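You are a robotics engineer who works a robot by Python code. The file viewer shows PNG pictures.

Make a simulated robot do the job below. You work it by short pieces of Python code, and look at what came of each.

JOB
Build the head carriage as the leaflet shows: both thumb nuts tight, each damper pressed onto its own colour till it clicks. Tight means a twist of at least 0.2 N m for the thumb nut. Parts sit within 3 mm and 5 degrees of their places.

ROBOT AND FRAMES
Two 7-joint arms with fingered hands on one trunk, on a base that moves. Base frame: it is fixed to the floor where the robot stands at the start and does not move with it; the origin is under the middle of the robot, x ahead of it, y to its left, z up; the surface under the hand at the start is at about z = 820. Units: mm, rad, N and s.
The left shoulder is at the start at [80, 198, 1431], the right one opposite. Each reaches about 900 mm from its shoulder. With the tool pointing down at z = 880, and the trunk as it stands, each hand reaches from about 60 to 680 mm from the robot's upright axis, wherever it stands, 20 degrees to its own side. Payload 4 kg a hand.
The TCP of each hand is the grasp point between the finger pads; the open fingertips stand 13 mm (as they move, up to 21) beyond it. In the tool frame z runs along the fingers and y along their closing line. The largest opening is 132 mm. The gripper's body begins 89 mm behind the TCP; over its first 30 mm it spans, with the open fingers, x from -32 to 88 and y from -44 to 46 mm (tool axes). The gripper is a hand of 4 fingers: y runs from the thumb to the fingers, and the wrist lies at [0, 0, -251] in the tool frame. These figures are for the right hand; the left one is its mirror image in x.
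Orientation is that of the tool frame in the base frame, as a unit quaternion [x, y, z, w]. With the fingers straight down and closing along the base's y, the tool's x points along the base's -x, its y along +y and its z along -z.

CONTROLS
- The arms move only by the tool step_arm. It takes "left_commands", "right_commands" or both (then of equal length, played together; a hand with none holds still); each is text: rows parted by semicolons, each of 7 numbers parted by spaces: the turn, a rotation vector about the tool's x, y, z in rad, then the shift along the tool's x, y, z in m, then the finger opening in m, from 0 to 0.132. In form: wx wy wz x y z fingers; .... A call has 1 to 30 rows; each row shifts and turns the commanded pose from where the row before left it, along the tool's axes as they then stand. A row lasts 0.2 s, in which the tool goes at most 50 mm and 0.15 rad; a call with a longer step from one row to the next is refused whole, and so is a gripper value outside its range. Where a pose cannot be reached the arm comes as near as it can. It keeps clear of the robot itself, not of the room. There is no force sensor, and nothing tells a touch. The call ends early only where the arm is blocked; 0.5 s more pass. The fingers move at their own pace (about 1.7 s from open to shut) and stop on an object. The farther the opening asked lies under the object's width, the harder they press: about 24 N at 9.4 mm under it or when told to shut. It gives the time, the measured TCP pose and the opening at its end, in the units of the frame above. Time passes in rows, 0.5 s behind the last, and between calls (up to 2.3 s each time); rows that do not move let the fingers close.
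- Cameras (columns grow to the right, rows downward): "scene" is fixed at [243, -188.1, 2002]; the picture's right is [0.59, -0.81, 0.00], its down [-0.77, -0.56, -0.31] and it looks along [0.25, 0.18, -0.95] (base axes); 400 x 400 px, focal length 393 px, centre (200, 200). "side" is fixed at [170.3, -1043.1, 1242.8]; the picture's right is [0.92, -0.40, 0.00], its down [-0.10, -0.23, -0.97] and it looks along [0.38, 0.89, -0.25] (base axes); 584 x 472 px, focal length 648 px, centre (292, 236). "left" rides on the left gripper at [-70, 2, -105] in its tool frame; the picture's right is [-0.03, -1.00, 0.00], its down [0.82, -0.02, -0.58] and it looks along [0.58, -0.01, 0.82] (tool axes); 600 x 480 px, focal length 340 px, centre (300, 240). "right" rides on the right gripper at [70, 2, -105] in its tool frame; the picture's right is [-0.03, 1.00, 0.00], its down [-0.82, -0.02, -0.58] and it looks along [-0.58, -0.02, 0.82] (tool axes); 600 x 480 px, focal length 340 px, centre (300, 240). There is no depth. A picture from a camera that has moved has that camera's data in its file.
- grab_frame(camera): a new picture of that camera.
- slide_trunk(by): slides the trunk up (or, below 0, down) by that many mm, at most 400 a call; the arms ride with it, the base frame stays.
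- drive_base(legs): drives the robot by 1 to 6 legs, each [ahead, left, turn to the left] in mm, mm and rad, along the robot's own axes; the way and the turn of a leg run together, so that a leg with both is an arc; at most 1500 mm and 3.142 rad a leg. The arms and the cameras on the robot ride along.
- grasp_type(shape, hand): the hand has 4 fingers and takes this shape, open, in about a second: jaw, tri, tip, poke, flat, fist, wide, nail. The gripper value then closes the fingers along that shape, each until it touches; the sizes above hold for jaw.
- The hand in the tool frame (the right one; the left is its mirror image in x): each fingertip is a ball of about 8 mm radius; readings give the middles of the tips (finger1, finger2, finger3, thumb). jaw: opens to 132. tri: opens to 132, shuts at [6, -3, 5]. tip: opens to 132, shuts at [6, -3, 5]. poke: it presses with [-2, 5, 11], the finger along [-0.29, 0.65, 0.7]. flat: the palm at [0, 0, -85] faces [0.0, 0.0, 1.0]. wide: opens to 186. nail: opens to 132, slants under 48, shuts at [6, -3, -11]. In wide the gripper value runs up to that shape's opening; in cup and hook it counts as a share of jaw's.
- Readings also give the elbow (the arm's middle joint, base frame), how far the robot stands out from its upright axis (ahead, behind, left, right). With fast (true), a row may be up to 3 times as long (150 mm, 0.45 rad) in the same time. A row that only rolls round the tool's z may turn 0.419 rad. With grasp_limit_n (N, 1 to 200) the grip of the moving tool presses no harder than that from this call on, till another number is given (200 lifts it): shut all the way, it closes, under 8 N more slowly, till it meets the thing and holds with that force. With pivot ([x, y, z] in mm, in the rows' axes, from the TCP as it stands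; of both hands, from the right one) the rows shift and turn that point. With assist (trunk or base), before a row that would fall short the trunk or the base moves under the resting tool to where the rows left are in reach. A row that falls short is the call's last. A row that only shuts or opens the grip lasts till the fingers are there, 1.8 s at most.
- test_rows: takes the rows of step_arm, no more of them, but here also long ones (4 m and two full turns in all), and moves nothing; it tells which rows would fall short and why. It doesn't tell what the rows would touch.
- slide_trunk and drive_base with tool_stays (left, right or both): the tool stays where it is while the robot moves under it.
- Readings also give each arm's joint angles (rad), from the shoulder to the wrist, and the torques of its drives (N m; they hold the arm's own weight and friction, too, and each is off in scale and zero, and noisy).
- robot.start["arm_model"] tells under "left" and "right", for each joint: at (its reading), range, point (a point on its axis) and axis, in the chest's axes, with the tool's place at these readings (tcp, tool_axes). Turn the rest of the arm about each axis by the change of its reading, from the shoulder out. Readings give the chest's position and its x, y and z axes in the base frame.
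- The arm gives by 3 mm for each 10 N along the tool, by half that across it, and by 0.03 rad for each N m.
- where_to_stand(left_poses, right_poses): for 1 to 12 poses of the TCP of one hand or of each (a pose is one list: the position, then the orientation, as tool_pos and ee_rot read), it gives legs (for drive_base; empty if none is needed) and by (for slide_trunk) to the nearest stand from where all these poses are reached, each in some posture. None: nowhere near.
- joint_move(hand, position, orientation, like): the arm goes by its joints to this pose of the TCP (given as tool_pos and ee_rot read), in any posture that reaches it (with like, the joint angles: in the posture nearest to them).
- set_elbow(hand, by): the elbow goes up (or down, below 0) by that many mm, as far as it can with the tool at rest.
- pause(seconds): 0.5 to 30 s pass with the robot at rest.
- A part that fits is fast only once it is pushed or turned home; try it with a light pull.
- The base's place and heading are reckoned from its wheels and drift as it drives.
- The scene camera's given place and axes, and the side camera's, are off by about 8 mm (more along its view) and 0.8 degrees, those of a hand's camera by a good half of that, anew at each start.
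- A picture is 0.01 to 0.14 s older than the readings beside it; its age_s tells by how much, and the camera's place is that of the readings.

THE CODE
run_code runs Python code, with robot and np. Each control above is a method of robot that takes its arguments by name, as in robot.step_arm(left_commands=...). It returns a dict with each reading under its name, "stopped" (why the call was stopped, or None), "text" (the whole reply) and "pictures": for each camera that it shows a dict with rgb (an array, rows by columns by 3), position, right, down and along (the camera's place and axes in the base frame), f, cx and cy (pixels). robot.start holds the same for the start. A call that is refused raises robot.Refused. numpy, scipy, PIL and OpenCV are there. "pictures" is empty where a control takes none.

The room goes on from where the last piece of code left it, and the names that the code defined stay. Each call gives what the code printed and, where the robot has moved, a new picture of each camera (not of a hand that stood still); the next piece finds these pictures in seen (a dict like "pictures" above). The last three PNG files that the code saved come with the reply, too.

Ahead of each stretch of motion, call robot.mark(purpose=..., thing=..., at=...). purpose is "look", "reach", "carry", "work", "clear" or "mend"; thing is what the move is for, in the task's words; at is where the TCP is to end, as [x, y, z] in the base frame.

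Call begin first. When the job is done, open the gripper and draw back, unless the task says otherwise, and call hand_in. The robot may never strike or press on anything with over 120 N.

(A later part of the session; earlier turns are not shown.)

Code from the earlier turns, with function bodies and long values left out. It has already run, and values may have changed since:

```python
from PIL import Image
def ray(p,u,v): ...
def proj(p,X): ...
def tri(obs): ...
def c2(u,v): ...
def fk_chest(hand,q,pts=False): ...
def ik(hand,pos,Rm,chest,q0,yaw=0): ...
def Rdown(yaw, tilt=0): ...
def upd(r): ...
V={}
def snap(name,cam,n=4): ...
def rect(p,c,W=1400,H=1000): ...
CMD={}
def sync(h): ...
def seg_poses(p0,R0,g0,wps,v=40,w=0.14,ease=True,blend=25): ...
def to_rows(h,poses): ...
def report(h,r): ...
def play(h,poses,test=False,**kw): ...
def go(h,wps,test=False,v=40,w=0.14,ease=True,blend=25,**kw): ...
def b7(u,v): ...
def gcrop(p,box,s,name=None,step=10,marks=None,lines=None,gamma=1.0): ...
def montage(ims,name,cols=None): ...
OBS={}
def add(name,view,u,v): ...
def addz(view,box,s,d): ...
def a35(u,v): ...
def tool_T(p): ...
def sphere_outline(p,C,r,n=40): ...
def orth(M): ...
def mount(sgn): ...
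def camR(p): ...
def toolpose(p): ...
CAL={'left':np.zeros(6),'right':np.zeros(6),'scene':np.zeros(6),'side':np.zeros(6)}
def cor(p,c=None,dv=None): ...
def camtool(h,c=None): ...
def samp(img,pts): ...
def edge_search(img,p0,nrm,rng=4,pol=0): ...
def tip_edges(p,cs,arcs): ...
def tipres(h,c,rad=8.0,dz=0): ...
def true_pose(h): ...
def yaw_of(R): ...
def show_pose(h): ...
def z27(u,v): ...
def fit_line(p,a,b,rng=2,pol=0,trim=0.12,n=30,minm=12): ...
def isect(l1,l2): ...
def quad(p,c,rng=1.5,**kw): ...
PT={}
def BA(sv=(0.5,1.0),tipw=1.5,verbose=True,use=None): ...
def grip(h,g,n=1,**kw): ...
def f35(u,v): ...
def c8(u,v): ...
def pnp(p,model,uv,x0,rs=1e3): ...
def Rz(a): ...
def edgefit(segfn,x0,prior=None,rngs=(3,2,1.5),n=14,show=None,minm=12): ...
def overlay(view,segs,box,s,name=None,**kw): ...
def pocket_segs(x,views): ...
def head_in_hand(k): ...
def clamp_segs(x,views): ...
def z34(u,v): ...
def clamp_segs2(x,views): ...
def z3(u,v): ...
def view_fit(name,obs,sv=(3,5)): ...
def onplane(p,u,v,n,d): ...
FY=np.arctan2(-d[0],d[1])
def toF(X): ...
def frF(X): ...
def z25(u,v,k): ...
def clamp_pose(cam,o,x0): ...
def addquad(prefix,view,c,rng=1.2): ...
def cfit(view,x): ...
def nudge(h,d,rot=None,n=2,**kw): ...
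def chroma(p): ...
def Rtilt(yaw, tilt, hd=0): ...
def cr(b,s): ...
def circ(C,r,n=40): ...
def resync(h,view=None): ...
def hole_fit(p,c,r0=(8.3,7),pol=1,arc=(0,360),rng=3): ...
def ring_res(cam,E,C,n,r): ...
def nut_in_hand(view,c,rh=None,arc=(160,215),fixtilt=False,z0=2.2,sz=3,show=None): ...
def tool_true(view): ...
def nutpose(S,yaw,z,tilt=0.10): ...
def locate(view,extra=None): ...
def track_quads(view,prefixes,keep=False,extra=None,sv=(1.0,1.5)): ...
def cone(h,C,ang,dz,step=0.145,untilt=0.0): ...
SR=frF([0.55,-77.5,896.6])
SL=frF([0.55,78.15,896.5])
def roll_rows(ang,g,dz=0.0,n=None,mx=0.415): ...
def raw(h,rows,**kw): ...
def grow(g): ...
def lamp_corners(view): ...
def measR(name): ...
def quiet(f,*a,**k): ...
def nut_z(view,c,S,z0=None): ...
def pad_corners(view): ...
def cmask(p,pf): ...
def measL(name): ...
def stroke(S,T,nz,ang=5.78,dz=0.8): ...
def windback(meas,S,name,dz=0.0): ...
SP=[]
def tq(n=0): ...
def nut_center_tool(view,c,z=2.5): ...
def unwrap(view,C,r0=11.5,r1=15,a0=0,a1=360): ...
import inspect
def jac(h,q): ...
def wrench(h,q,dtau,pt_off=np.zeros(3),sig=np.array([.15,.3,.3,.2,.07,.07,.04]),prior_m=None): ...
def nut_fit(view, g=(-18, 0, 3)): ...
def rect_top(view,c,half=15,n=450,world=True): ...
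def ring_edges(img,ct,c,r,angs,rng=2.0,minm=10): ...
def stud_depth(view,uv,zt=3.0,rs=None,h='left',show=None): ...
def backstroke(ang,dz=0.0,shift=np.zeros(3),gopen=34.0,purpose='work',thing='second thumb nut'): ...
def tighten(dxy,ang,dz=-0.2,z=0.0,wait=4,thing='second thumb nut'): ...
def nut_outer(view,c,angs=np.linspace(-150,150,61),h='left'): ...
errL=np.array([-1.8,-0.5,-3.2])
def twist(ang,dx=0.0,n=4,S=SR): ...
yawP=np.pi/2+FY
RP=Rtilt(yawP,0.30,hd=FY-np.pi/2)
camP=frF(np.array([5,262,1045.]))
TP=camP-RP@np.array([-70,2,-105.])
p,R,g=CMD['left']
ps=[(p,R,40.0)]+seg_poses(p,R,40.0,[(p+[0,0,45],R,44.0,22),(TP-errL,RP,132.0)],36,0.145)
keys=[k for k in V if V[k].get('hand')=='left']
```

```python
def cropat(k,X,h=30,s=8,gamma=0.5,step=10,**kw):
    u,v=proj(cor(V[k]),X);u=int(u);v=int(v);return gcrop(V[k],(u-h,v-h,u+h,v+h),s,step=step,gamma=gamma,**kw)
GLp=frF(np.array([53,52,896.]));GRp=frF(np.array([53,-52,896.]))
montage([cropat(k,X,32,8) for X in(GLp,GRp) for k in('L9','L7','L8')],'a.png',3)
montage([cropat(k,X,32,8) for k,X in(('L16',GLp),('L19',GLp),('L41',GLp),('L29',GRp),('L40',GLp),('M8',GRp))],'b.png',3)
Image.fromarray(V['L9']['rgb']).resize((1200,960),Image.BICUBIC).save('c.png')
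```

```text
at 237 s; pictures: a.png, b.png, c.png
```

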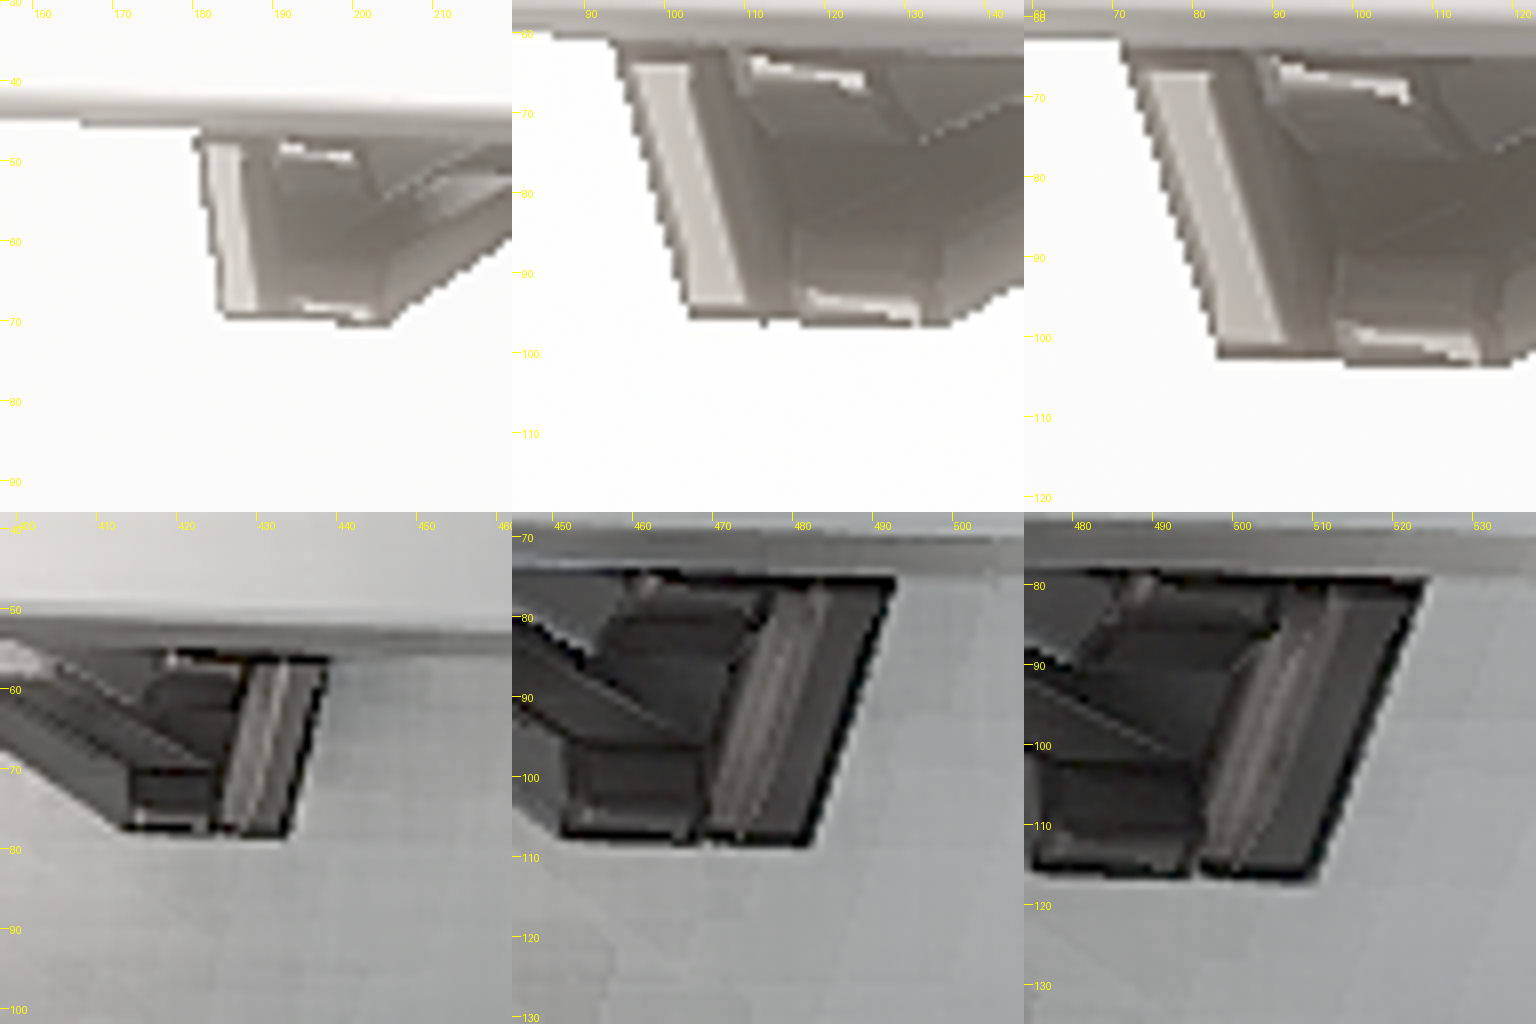

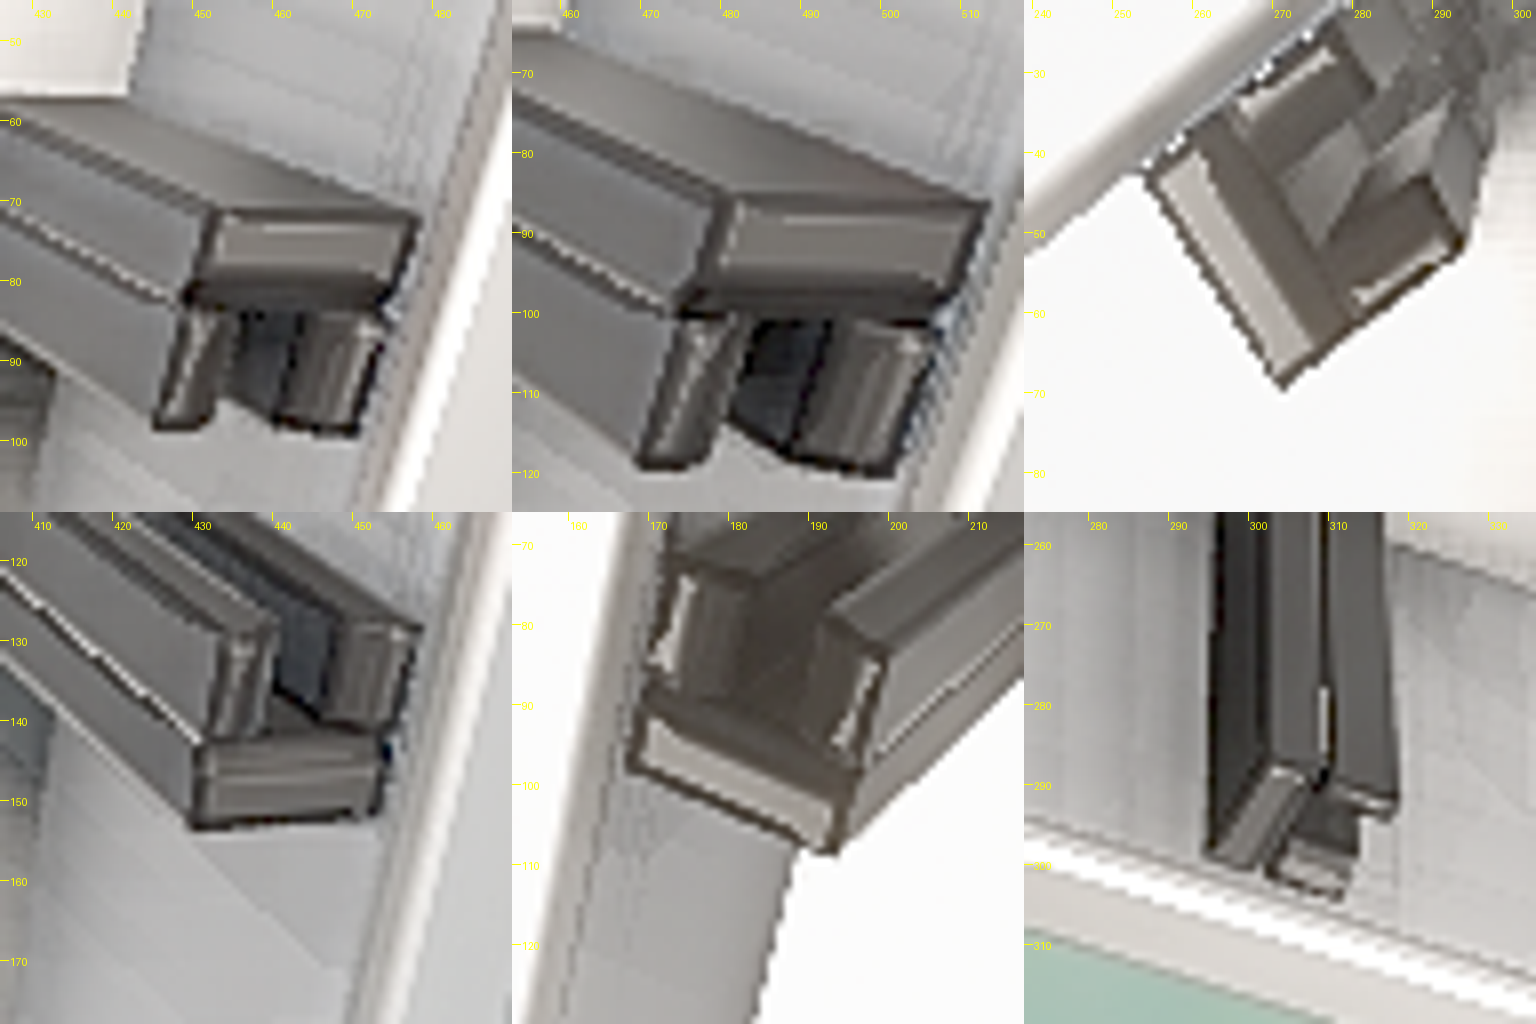

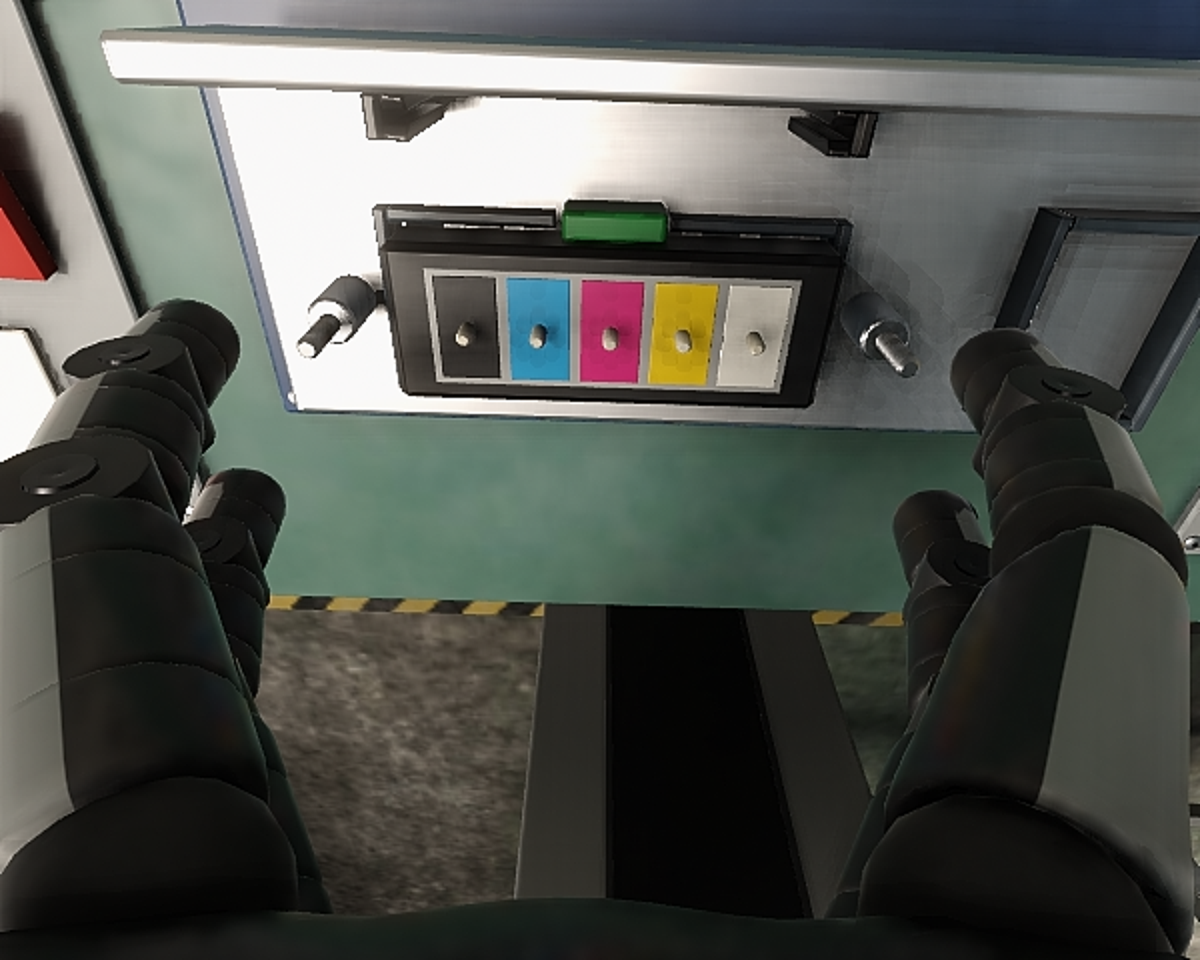

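```python
G={'L_of':[('L9',183.8,69.6),('L16',451.5,71.0),('L19',479.5,85.5),('L40',193,108.5)],
'L_or':[('L16',478.5,71.8),('L19',513.5,86.3),('L40',167.3,98),('L9',180.3,47.3)],
'L_if':[('L16',444.7,98.5),('L19',469,119.2),('L40',199.5,83.5),('L9',204.5,70.7)],
'L_ir':[('L16',470.5,99.5),('L19',501.3,120.5),('L40',172.5,70.5)],
'R_of':[('L9',433.7,78.7),('L29',430,153.7)],'R_or':[('L9',439.3,56),('L29',453.5,151.5)],'R_if':[('L9',413,77.3),('L29',433,128.5)]}
for k,o in G.items():
    X,res=tri([(cor(V[v]),u,w) for v,u,w in o]);print(k,toF(X).round(2),res)
print({k:toF(v).round(1) for k,v in PT.items() if k.startswith(('fx_','trR','trL_screw','lp_'))})
c=cor(V['K0']);names=['fx_screwFL','fx_screwBL','trL_screwFR','trL_screwBR','trR_screwFL','trR_screwBL','trR_screwBR']
uv=proj(c,np.array([PT[n] for n in names]));print(uv)
montage([gcrop(V['K0'],(int(u)-12,int(v)-12,int(u)+12,int(v)+12),14,step=5,marks=[(u,v)]) for u,v in uv],'a.png',4)
gcrop(V['K0'],(210,310,410,410),7,'b.png')
```

```text
L_of [ 50.04  54.03 896.6 ] [array([0.4, 0.3]), array([ 0.8, -0.4]), array([-0.6,  0. ]), array([-0.2,  0.1])]
L_or [ 58.65  54.06 897.32] [array([-0. , -0.1]), array([-1.3,  0.6]), array([-0.9,  0.1]), array([-0.1, -0. ])]
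L_if [ 49.92  45.26 896.87] [array([ 0.5, -0.3]), array([-0.4,  0. ]), array([-0.1, -0.4]), array([-0. ,  0.3])]
L_ir [ 58.77  45.17 897.25] [array([-0., -0.]), array([-1. ,  0.4]), array([-0.8,  0.1])]
R_of [ 49.8  -54.   896.94] [array([-0., -0.]), array([-0.,  0.])]
R_or [ 58.57 -53.93 897.12] [array([-0.3, -0.1]), array([-0.1,  0.4])]
R_if [ 49.88 -45.27 895.54] [array([-0.2, -0. ]), array([-0. ,  0.2])]
{'trL_screwFR': array([-110.9,  178.5,  825.9]), 'trL_screwFL': array([-109.7,  381.8,  826.5]), 'trR_screwFL': array([-111.3, -260.4,  827.1]), 'trR_screwFR': array([-111.4, -473. ,  827.4]), 'trR_screwBR': array([ 170.6, -472.6,  826.7]), 'trR_screwBL': array([ 171.1, -259.1,  825.7]), 'fx_screwFL': array([-51.3, 117.8, 828.4]), 'fx_screwBR': array([  76. , -189.8,  828.4]), 'fx_screwBL': array([ 77.2, 117.8, 828.3]), 'fx_screwFR': array([ -52. , -189.1,  830. ]), 'trL_screwBL': array([173.8, 382.9, 824.6]), 'trL_screwBR': array([172.6, 178.1, 826.1]), 'lp_BL': array([  32.4, -119.7,  870.4]), 'lp_FL': array([ -31.8, -119.6,  870.3])}
[[221.64 123.05]
 [396.4  128.73]
 [105.69  27.4 ]
 [579.35  44.89]
 [221.96 326.91]
 [396.06 330.98]
 [370.93 371.05]]
at 237 s; pictures: a.png, b.png
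```

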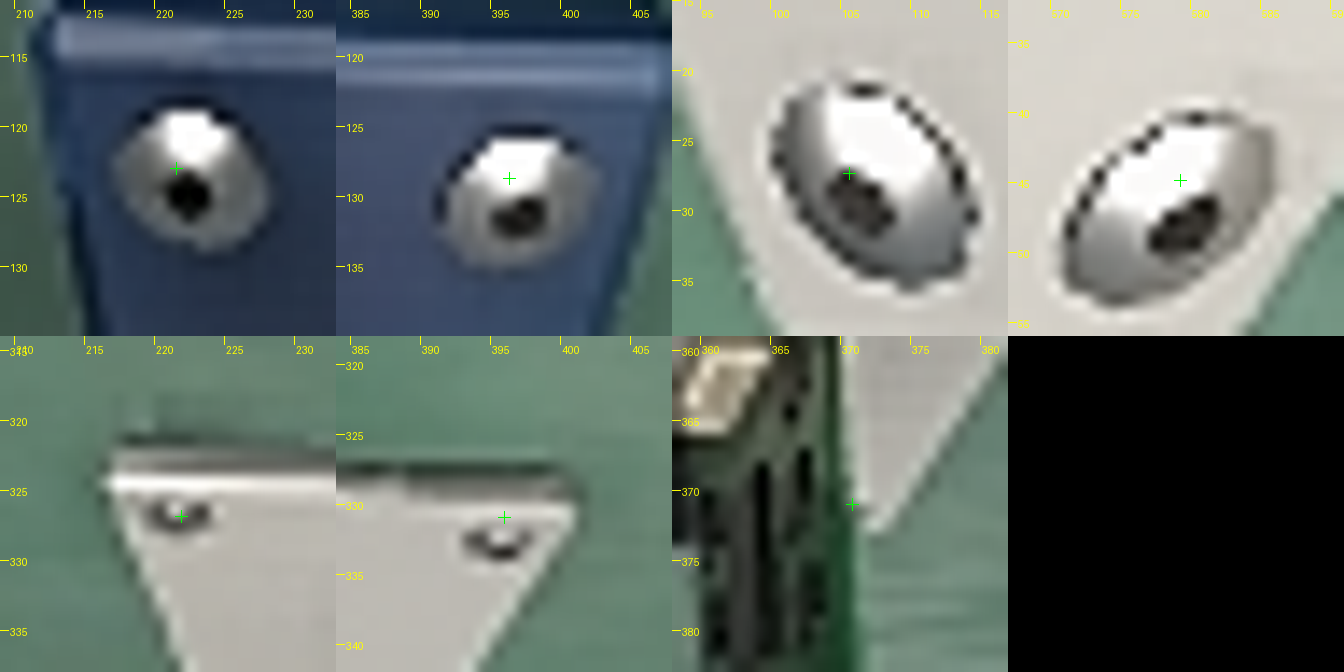

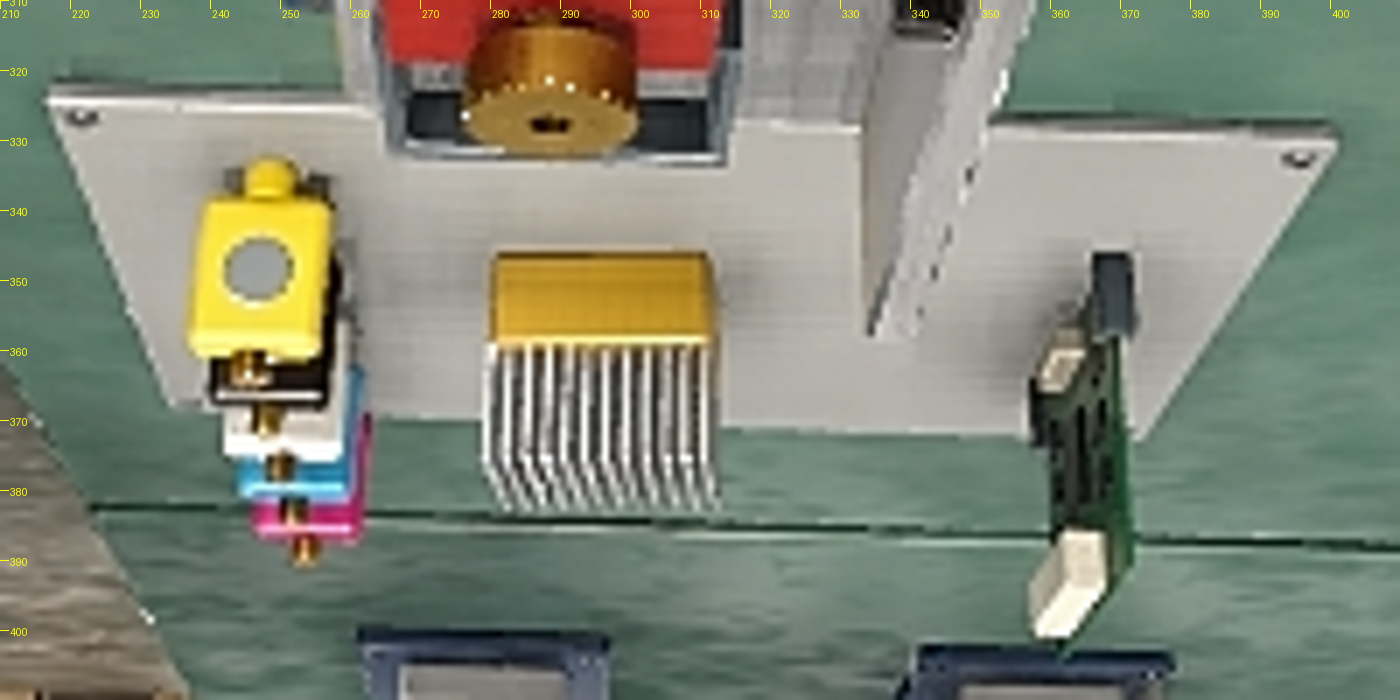

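```python
PT['nutLtop']=np.array([SL[0],SL[1],900.9]);PT['nutRtop']=np.array([SR[0],SR[1],900.9])
for k,(x,y) in {'gL_of':(49.95,54),'gL_or':(58.65,54),'gL_if':(49.95,45.25),'gL_ir':(58.65,45.25),'gR_of':(49.9,-54),'gR_or':(58.6,-54),'gR_if':(49.9,-45.25),'gR_ir':(58.6,-45.25)}.items(): PT[k]=frF([x,y,897.0])
oK={'fx_screwFL':(222.4,124.9),'fx_screwBL':(397.0,131.5),'trL_screwFR':(106.2,29.7),'trL_screwBR':(579.6,48.3),'nutLtop':(288.7,237.3),'nutRtop':(288.5,327.6)}
V['K0']['dv']=view_fit('K0',oK,sv=(1.0,3))
print(CAL,[ (k,V[k].get('cam')) for k in V if 'hand' not in V[k]])
V['SD_b']['cam']='side';V['SC_a']['cam']='scene'
c=cor(V['SD_b']);names=['fx_screwBR','trR_screwFL','trR_screwFR','trR_screwBL','trR_screwBR','nutLtop','nutRtop','gR_of','gL_of','lp_BL','lp_FL']
uv=proj(c,np.array([PT[n] for n in names]))
montage([gcrop(V['SD_b'],(int(u)-12,int(v)-12,int(u)+12,int(v)+12),14,step=5,marks=[(u,v)]) for u,v in uv],'a.png',4)
c=cor(V['K0']);names=['gL_of','gL_or','gL_if','gL_ir','gR_of','gR_or','gR_if','gR_ir']
gcrop(V['K0'],(250,195,400,335),9,'b.png',marks=proj(c,np.array([PT[n] for n in names]+list(SP))),gamma=0.6)
gcrop(V['K0'],(345,335,385,410),14,'c.png',step=5,gamma=0.7)
```

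```text
K0 dv [-0.25  1.02 -0.83  0.57  1.3   1.77] res [-0.2 -0.  -0.3 -0.5  0.5 -0.2 -0.1 -0.2 -0.2  1.   0.2  0.2]
{'left': array([  1.9 ,   0.32,  -4.49,   2.07,  -4.32, -10.88]), 'right': array([ 0.88,  0.69,  1.24,  2.38,  0.06, -4.54]), 'scene': array([ 4.93,  6.69,  0.16, -3.87, -2.56, -1.91]), 'side': array([ -2.49,  -2.17, -11.14,  -7.93,  -1.96,  -2.57])} [('D1', 'side'), ('S0', 'scene'), ('D0', 'side'), ('D2', 'side'), ('D3', None), ('D4', None), ('D5', 'side'), ('S1', None), ('SD_a', None), ('SC_a', None), ('SD_b', None)]
at 237 s; pictures: a.png, b.png, c.png
```

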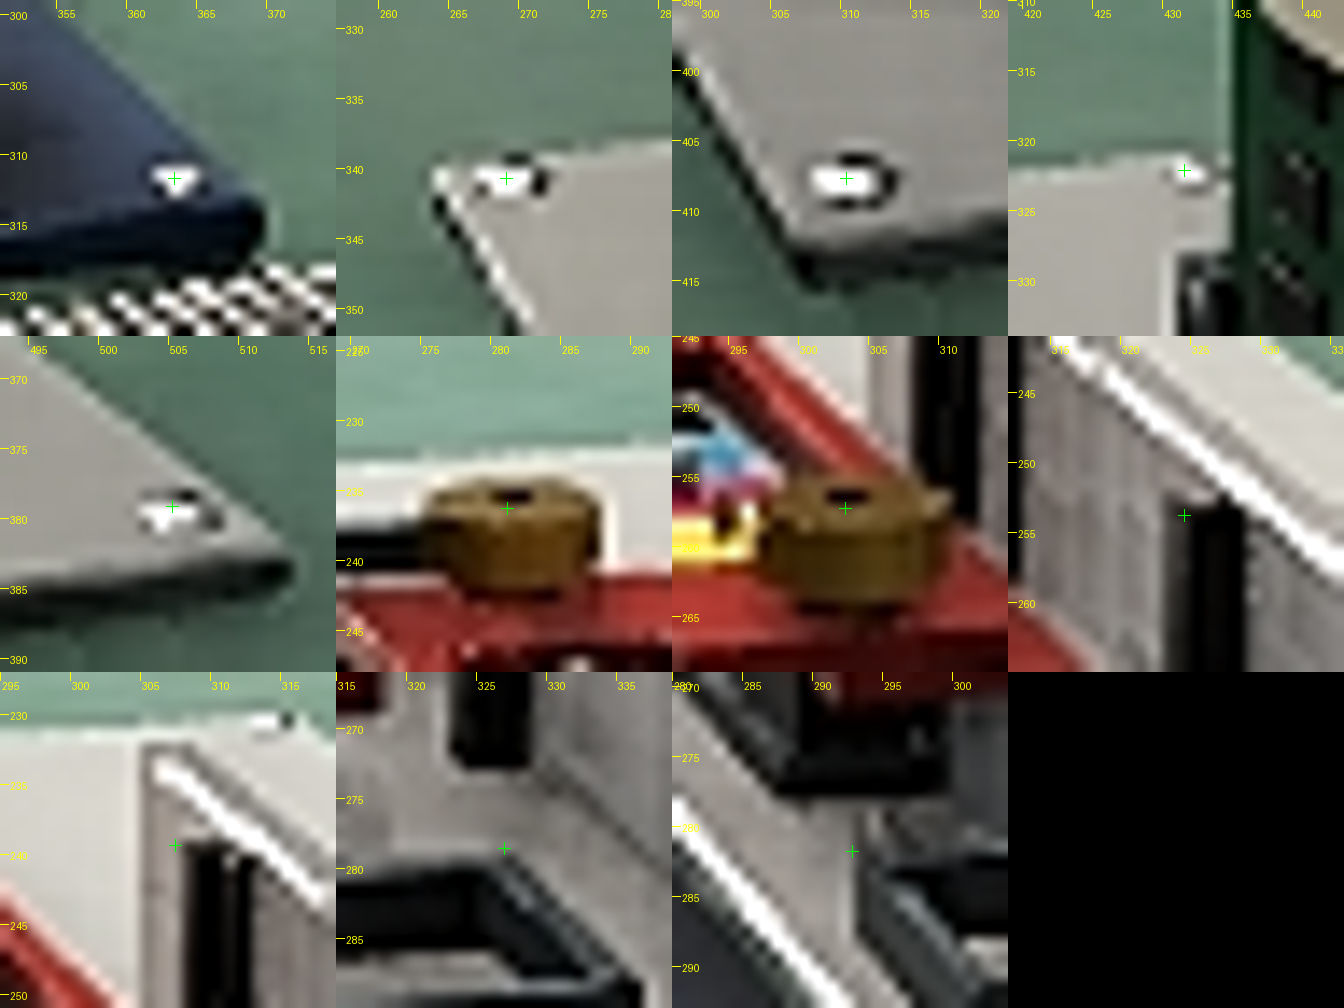

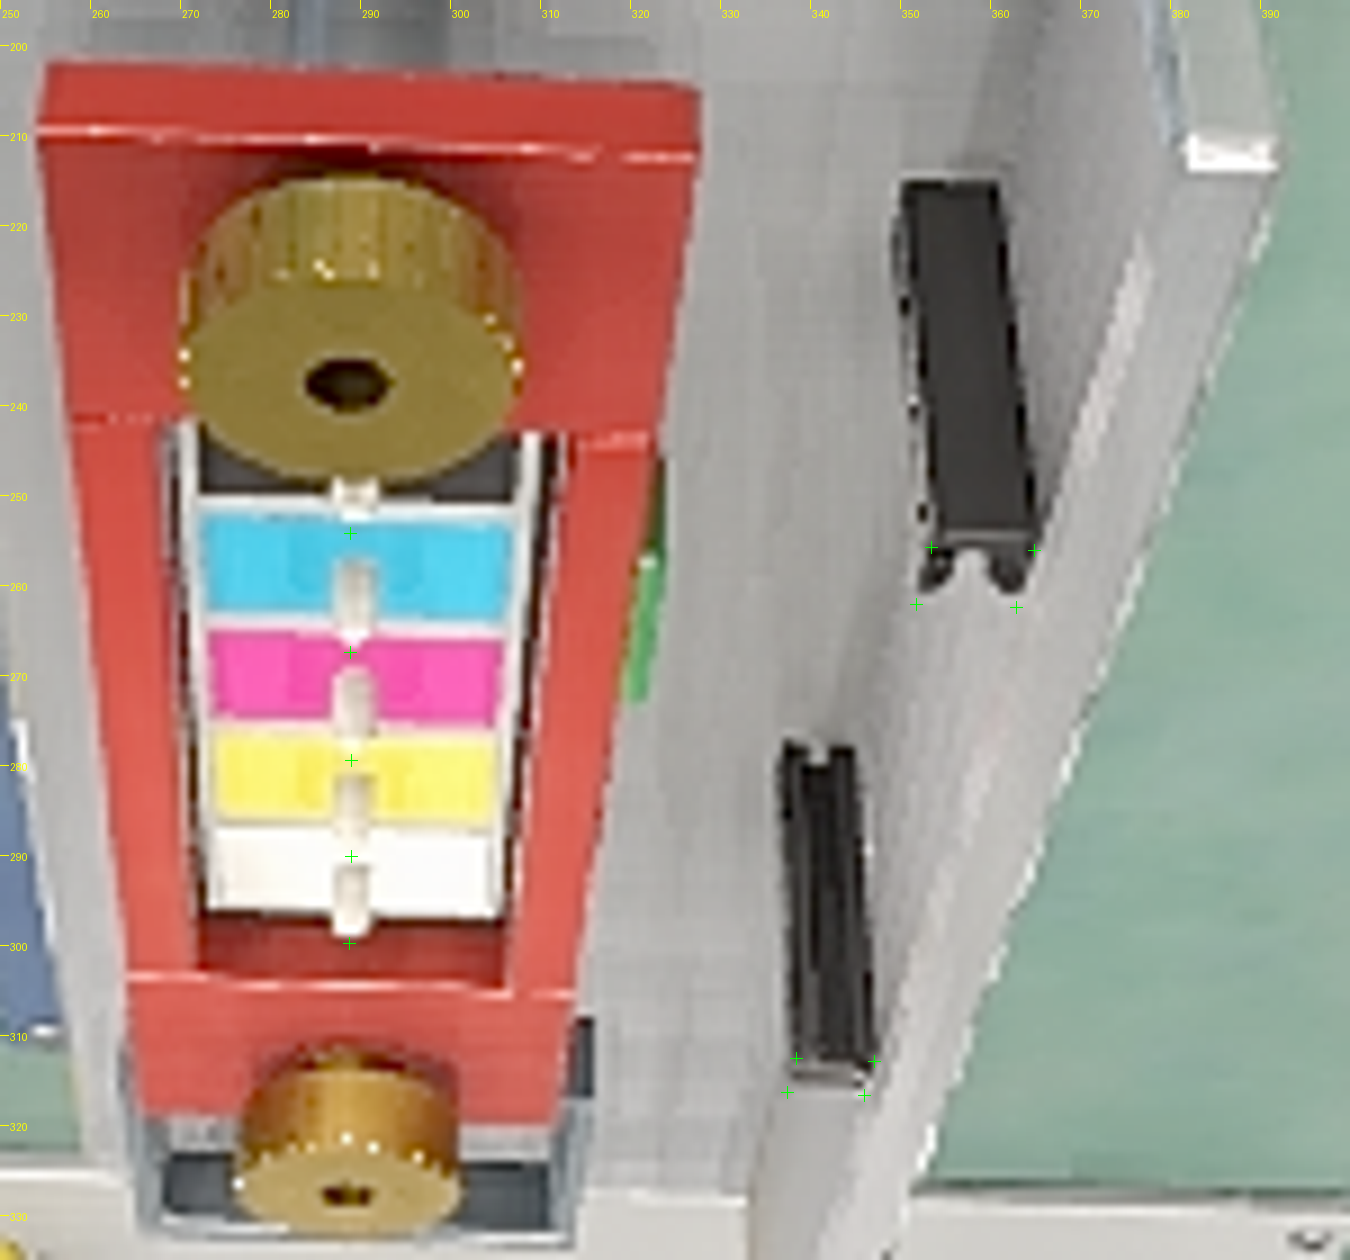

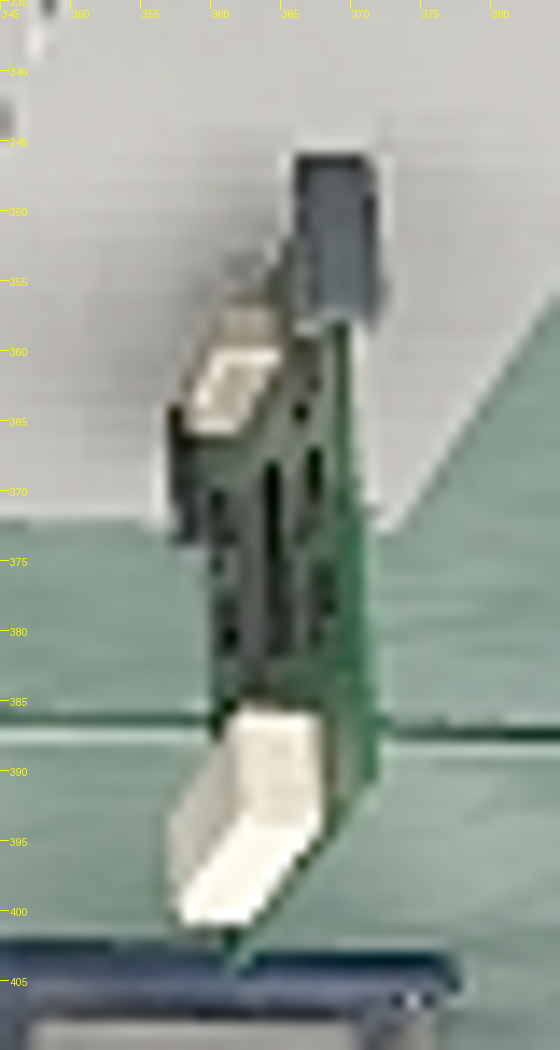

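```python
for k,o in G.items():
    for v,u,w in o: add('g'+k,v,u,w)
for k,uv in oK.items(): add(k,'K0',*uv)
for k,uv in {'gL_of':(353.7,254.3),'gL_or':(365.5,254.5),'gL_if':(352,260.7),'gL_ir':(363.5,261),'gR_of':(337.5,315.2),'gR_or':(346.3,315.6),'trR_screwFL':(221.6,326.6),'trR_screwBL':(395.5,332.4),'bd_TL':(371.8,390.0),'bd_TR':(361.3,404.0)}.items(): add(k,'K0',*uv)
for k,uv in {'nutLtop':(281.4,235.3),'nutRtop':(303.4,256.4),'gR_of':(324.7,253.0),'gL_of':(308.2,239.2),'bd_TL':(435.6,295.8),'bd_TR':(470.3,319.3),'trR_screwFL':(269.1,340.6),'trR_screwBL':(431.7,322.1),'trR_screwBR':(505.3,379.3),'trR_screwFR':(310.5,407.7),'fx_screwBR':(363.4,311.7)}.items(): add(k,'SD_b',*uv)
# brass nipples of the dampers (top centres)
nip={'ye':((300.4,314.0),(245.2,363.8)),'bk':((308.3,324.0),(247.8,371.0)),'wh':((316.8,334.7),(250.0,377.3)),'cy':((326.0,346.3),(252.0,383.6)),'mg':((336.0,358.7),(253.5,389.0))}
for k,(s_,k_) in nip.items():
    X,res=tri([(cor(V['SD_b']),*s_),(cor(V['K0']),*k_)]);print(k,toF(X).round(1),res)
for k in('bd_TL','bd_TR'):
    X,res=tri([(cor(V[v]),u,w) for v,(u,w) in OBS[k].items()]) if isinstance(OBS[k],dict) else tri([(cor(V[v]),u,w) for v,u,w in OBS[k]]);PT[k]=X;print(k,toF(X).round(1),res)
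gcrop(V['S0'],(250,170,380,300),9,'a.png')
```

```text
ye [ -68.9 -284.6  876.3] [array([-0.7,  0.2]), array([0.6, 0.2])]
bk [ -68.8 -324.3  875.8] [array([-0.7,  0.2]), array([0.6, 0.2])]
wh [ -68.6 -363.6  875.3] [array([-0.8,  0.2]), array([0.6, 0.2])]
cy [ -68.7 -404.2  875.4] [array([-0.7,  0.2]), array([0.5, 0.2])]
mg [ -69.  -444.   875.4] [array([-0.9,  0.3]), array([0.6, 0.3])]
bd_TL [ 137.5 -325.9  899.6] [array([0.2, 0.3]), array([-0.2,  0.2])]
bd_TR [ 137.2 -426.7  900.3] [array([0.2, 0.3]), array([-0.3,  0.4])]
at 237 s; pictures: a.png
```

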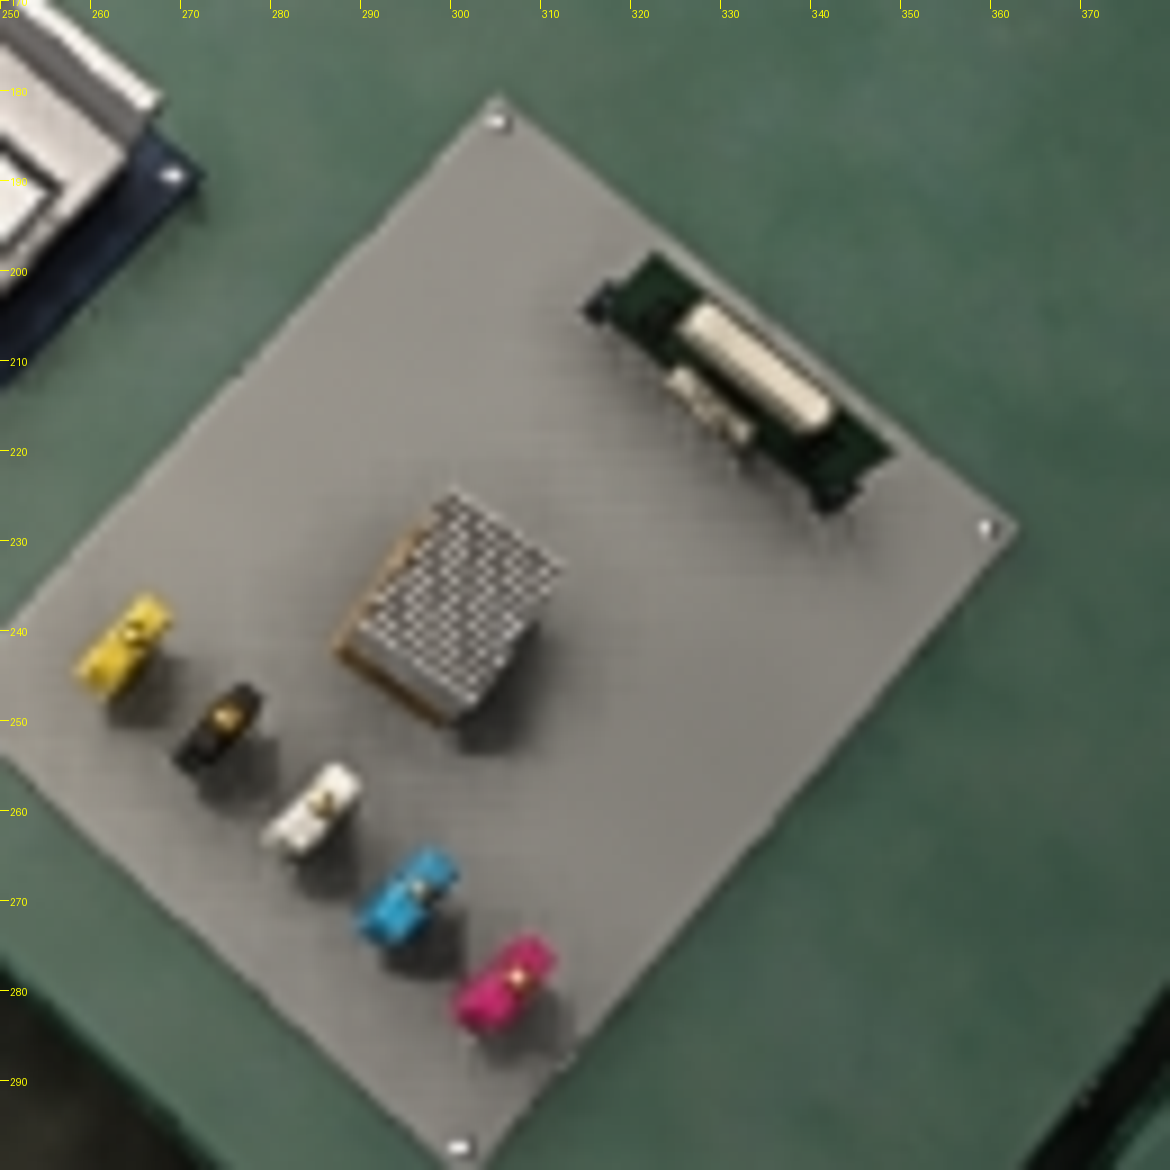

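```python
for k,(s_,k_) in nip.items():
    add('nip_'+k,'SD_b',*s_);add('nip_'+k,'K0',*k_);PT['nip_'+k]=tri([(cor(V['SD_b']),*s_),(cor(V['K0']),*k_)])[0]
for k,uv in {'nip_ye':(264.9,240.2),'nip_bk':(275.2,249.4),'nip_wh':(285.8,259.0),'nip_cy':(296.5,268.6),'nip_mg':(307.4,278.3),'bd_TL':(322.9,198.0),'bd_TR':(349.3,220.2)}.items(): add(k,'S0',*uv)
PT0=dict(PT);CAL0={k:v.copy() for k,v in CAL.items()}
import time;t=time.time()
BA(sv=(0.7,1.4));print(time.time()-t)
for k in PT:
    if k.startswith(('g','nut','nip','bd','stud','h3_mg','lp','trR')): print(k,toF(PT[k]).round(1),(PT[k]-PT0[k]).round(1))
```

```text
left [  1.85   0.26  -4.73   1.51  -3.84 -11.22] +- [0.3  0.48 0.63 1.24 1.48 1.08]
right [ 0.88  0.76  1.15  2.39  0.06 -4.55] +- [0.78 0.78 0.73 4.84 4.51 2.25]
scene [ 4.36  5.02 -3.1  -5.68 -2.08 -1.03] +- [4.45 5.06 3.21 3.97 3.48 1.84]
side [ -6.52   1.02 -14.72  -5.59   0.82  -6.01] +- [2.06 2.65 3.8  1.9  1.53 2.71]
tip [ 8.3  -0.18] cost 106.13347632943886
L0 22 rms 0.27 [-0.57  0.63 -0.44  1.12  0.28 -0.29] []
L1 17 rms 0.20 [ 0.31 -0.09  0.42 -0.46  0.16  0.1 ] []
S0 21 rms 0.20 None []
L10 13 rms 0.35 [-0.3   0.07  0.49 -0.23  0.17  0.57] []
L11 10 rms 0.24 [ 0.65 -0.24 -0.79  0.53 -0.74  0.48] []
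L2 13 rms 0.10 [-0.15 -0.72  1.24 -0.4   0.14  0.12] []
L9 26 rms 0.34 [-0.21  0.74 -0.18  0.94  0.2   0.11] [('h3_yeFR', [0.2, -1.4])]
L3 12 rms 0.07 [ 0.58  0.06 -0.05 -0.   -0.2  -0.8 ] []
L5 3 rms 0.22 [ 0.15 -0.52 -0.83 -0.58 -0.13 -0.57] []
D0 11 rms 0.23 None []
L30 4 rms 0.12 [-0.01 -0.98  0.35 -0.63  0.04 -0.75] []
L31 4 rms 0.13 [ 0.31  0.23 -0.2   0.5  -0.1  -0.02] []
K0 21 rms 0.19 [-0.26  0.72 -0.39 -0.1   0.33  0.7 ] []
L16 21 rms 0.20 [ 0.51  0.47  0.36  0.64  0.02 -0.57] []
SD_b 16 rms 0.19 None []
L14 2 rms 0.01 [ 0.02  0.02 -0.09  0.1  -0.06 -0.02] []
L6 3 rms 0.08 [-0.1   0.03 -0.03  0.03  0.08  0.15] []
L26 8 rms 0.12 [ 0.54  0.29 -0.44  0.07 -0.41  0.42] []
L27 7 rms 0.15 [-0.78 -0.11  0.15  0.1   0.27  0.94] []
L20 13 rms 0.14 [ 0.07 -0.2   0.24 -0.16 -0.08 -0.32] []
L19 17 rms 0.18 [ 0.75  0.77  0.   -0.46  0.04  0.5 ] []
L15 2 rms 0.09 [-0.68 -0.46  0.   -0.09  0.26 -0.55] []
L22 4 rms 0.12 [ 0.36 -0.47  0.15 -0.5  -0.3   0.48] []
L17 12 rms 0.16 [ 0.18 -0.28  0.07 -0.08 -0.18 -0.38] []
L28 6 rms 0.11 [-0.22 -0.85 -0.08 -0.44  0.11  0.15] []
L29 7 rms 0.15 [-0.16  0.2  -0.23  0.14 -0.   -0.27] []
L21 1 rms 0.07 [-0.51  0.38 -0.18  0.27  0.51  0.3 ] []
L40 4 rms 0.27 [-0.3   0.32  0.64  0.23  0.01  0.17] []
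68.12254238128662
trR_screwFL [-112.1 -261.6  826.3] [-1.  -1.  -0.8]
trR_screwFR [-112.8 -474.5  826.2] [-1.5 -1.4 -1.2]
trR_screwBR [ 170.1 -474.2  826.4] [-0.7 -1.5 -0.3]
trR_screwBL [ 170.7 -261.   826.4] [-0.6 -1.8  0.7]
studL [  0.7  78.2 896.7] [ 0.1 -0.   0.2]
studR [  0.6 -77.3 896.7] [ 0.  -0.1 -0.2]
nut1 [ 95.6 342.6 840.1] [ 0.1 -0.   0. ]
nut2 [107.5 253.3 840.1] [ 0.2 -0.2  0. ]
h3_mgBL [ 15.2   8.2 879.6] [ 0.1  0.1 -0.1]
h3_mgBR [ 15.1  -8.6 879.8] [ 0.1  0.1 -0.1]
h3_mgFR [-14.6  -8.6 879.6] [ 0.   0.1 -0.2]
h3_mgFL [-14.7   8.4 880. ] [ 0.   0.1 -0.2]
lp_BL [  32.5 -119.9  870.5] [ 0.  -0.2  0.1]
lp_FL [ -31.7 -119.8  870.5] [ 0.1 -0.2  0.2]
nutLtop [  0.8  80.  902.3] [0.4 1.8 1.4]
nutRtop [  0.3 -76.7 902. ] [-0.2  0.8  1.1]
gL_of [ 50.2  54.2 896.6] [ 0.2  0.2 -0.4]
gL_or [ 58.9  54.3 897. ] [0.3 0.3 0. ]
gL_if [ 50.1  45.4 896.7] [ 0.1  0.2 -0.3]
gL_ir [ 59.1  45.3 896.8] [ 0.5  0.  -0.2]
gR_of [ 49.9 -53.9 897. ] [0.  0.1 0. ]
gR_or [ 58.8 -53.9 897.1] [0.2 0.1 0.1]
gR_if [ 50.  -45.2 895.5] [ 0.1  0.  -1.5]
gR_ir [ 58.6 -45.2 897. ] [0. 0. 0.]
bd_TL [ 136.9 -328.5  900.2] [-0.9 -2.4  0.7]
bd_TR [ 136.8 -427.9  900.6] [-0.6 -1.1  0.4]
nip_ye [ -70.  -287.7  876.4] [-1.4 -3.   0.1]
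nip_bk [ -69.8 -327.2  875.9] [-1.4 -2.8  0.1]
nip_wh [ -69.8 -367.   875.5] [-1.6 -3.3  0.2]
nip_cy [ -69.9 -407.1  875.5] [-1.5 -2.8  0.1]
nip_mg [ -70.  -446.9  875.5] [-1.4 -2.7  0.1]
at 237 s; pictures: none, as the robot has not moved
```

```python
def onF(view,u,v,X=None,Y=None,z=None):
    o,d=ray(cor(V[view]) if isinstance(view,str) else view,u,v);o=toF(o);d=d@Rz(FY)
    i,val=(0,X) if X is not None else (1,Y) if Y is not None else (2,z)
    return o+d*(val-o[i])/d[i]
for n,uv in dict(near_back_top=(460,314.5),near_back_bot=(459.8,322.3),far_back_top=(441,302),chipTR=(455,323.5),chipBR=(455,340),lowconn_back_top=(454,348)).items(): print(n,onF('SD_b',*uv,X=136.1).round(1))
Yn=onF('SD_b',460,314.5,X=136.1)[1]
print(onF('SD_b',454.5,315.8,Y=Yn).round(1),onF('SD_b',454.8,323,Y=Yn).round(1))
print('K0 conn',[onF('K0',*uv,Y=-348).round(1) for uv in[(362,385.8),(368,385.8),(368,393),(362,393)]])
print('holder',onF('SD_b',468,356,Y=-432).round(1),onF('SD_b',468,368.8,Y=-432).round(1))
print('magenta face',[onF('SD_b',*uv,Y=-447-7).round(1) for uv in[(326.5,363.5),(347.8,361.5),(347.3,387.5),(326.5,390),(331.5,390),(340,389),(335.5,395.8)]])
print('yellow face',[onF('K0',*uv,Y=-287+7).round(1) for uv in[(238.8,338.3),(257.3,338.5),(255.7,360.5),(237,360.5),(245,335),(252,335),(248.5,332.5)]])
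gcrop(V['SD_b'],(315,350,360,402),20,'a.png',step=5)
gcrop(V['K0'],(230,325,270,395),15,'b.png',step=5)
gcrop(V['SD_b'],(338,310,400,372),16,'c.png',step=5)
```

```text
near_back_top [ 136.1 -401.9  897.8]
near_back_bot [ 136.1 -403.   886.2]
far_back_top [ 136.1 -346.4  896.8]
chipTR [ 136.1 -390.4  879.3]
chipBR [ 136.1 -393.8  854.6]
lowconn_back_top [ 136.1 -392.7  841.4]
[ 127.3 -401.9  896.8] [ 128.7 -401.9  885.5]
K0 conn [array([ 125.6, -348. ,  888.8]), array([ 136. , -348. ,  888.5]), array([ 134.8, -348. ,  900.2]), array([ 124.6, -348. ,  900.4])]
holder [ 135.4 -432.   846.5] [ 137.2 -432.   826.4]
magenta face [array([ -85.3, -454. ,  874. ]), array([ -56., -454.,  873.]), array([ -55.6, -454. ,  835.7]), array([ -84.5, -454. ,  836.3]), array([ -77.6, -454. ,  835.3]), array([ -65.8, -454. ,  835. ]), array([ -71.8, -454. ,  826.1])]
yellow face [array([ -84.9, -280. ,  837.6]), array([ -54.4, -280. ,  837. ]), array([ -53.4, -280. ,  872.9]), array([ -83. , -280. ,  873.8]), array([ -75.4, -280. ,  831.7]), array([ -63.8, -280. ,  831.3]), array([ -70.1, -280. ,  827.2])]
at 237 s; pictures: a.png, b.png, c.png
```

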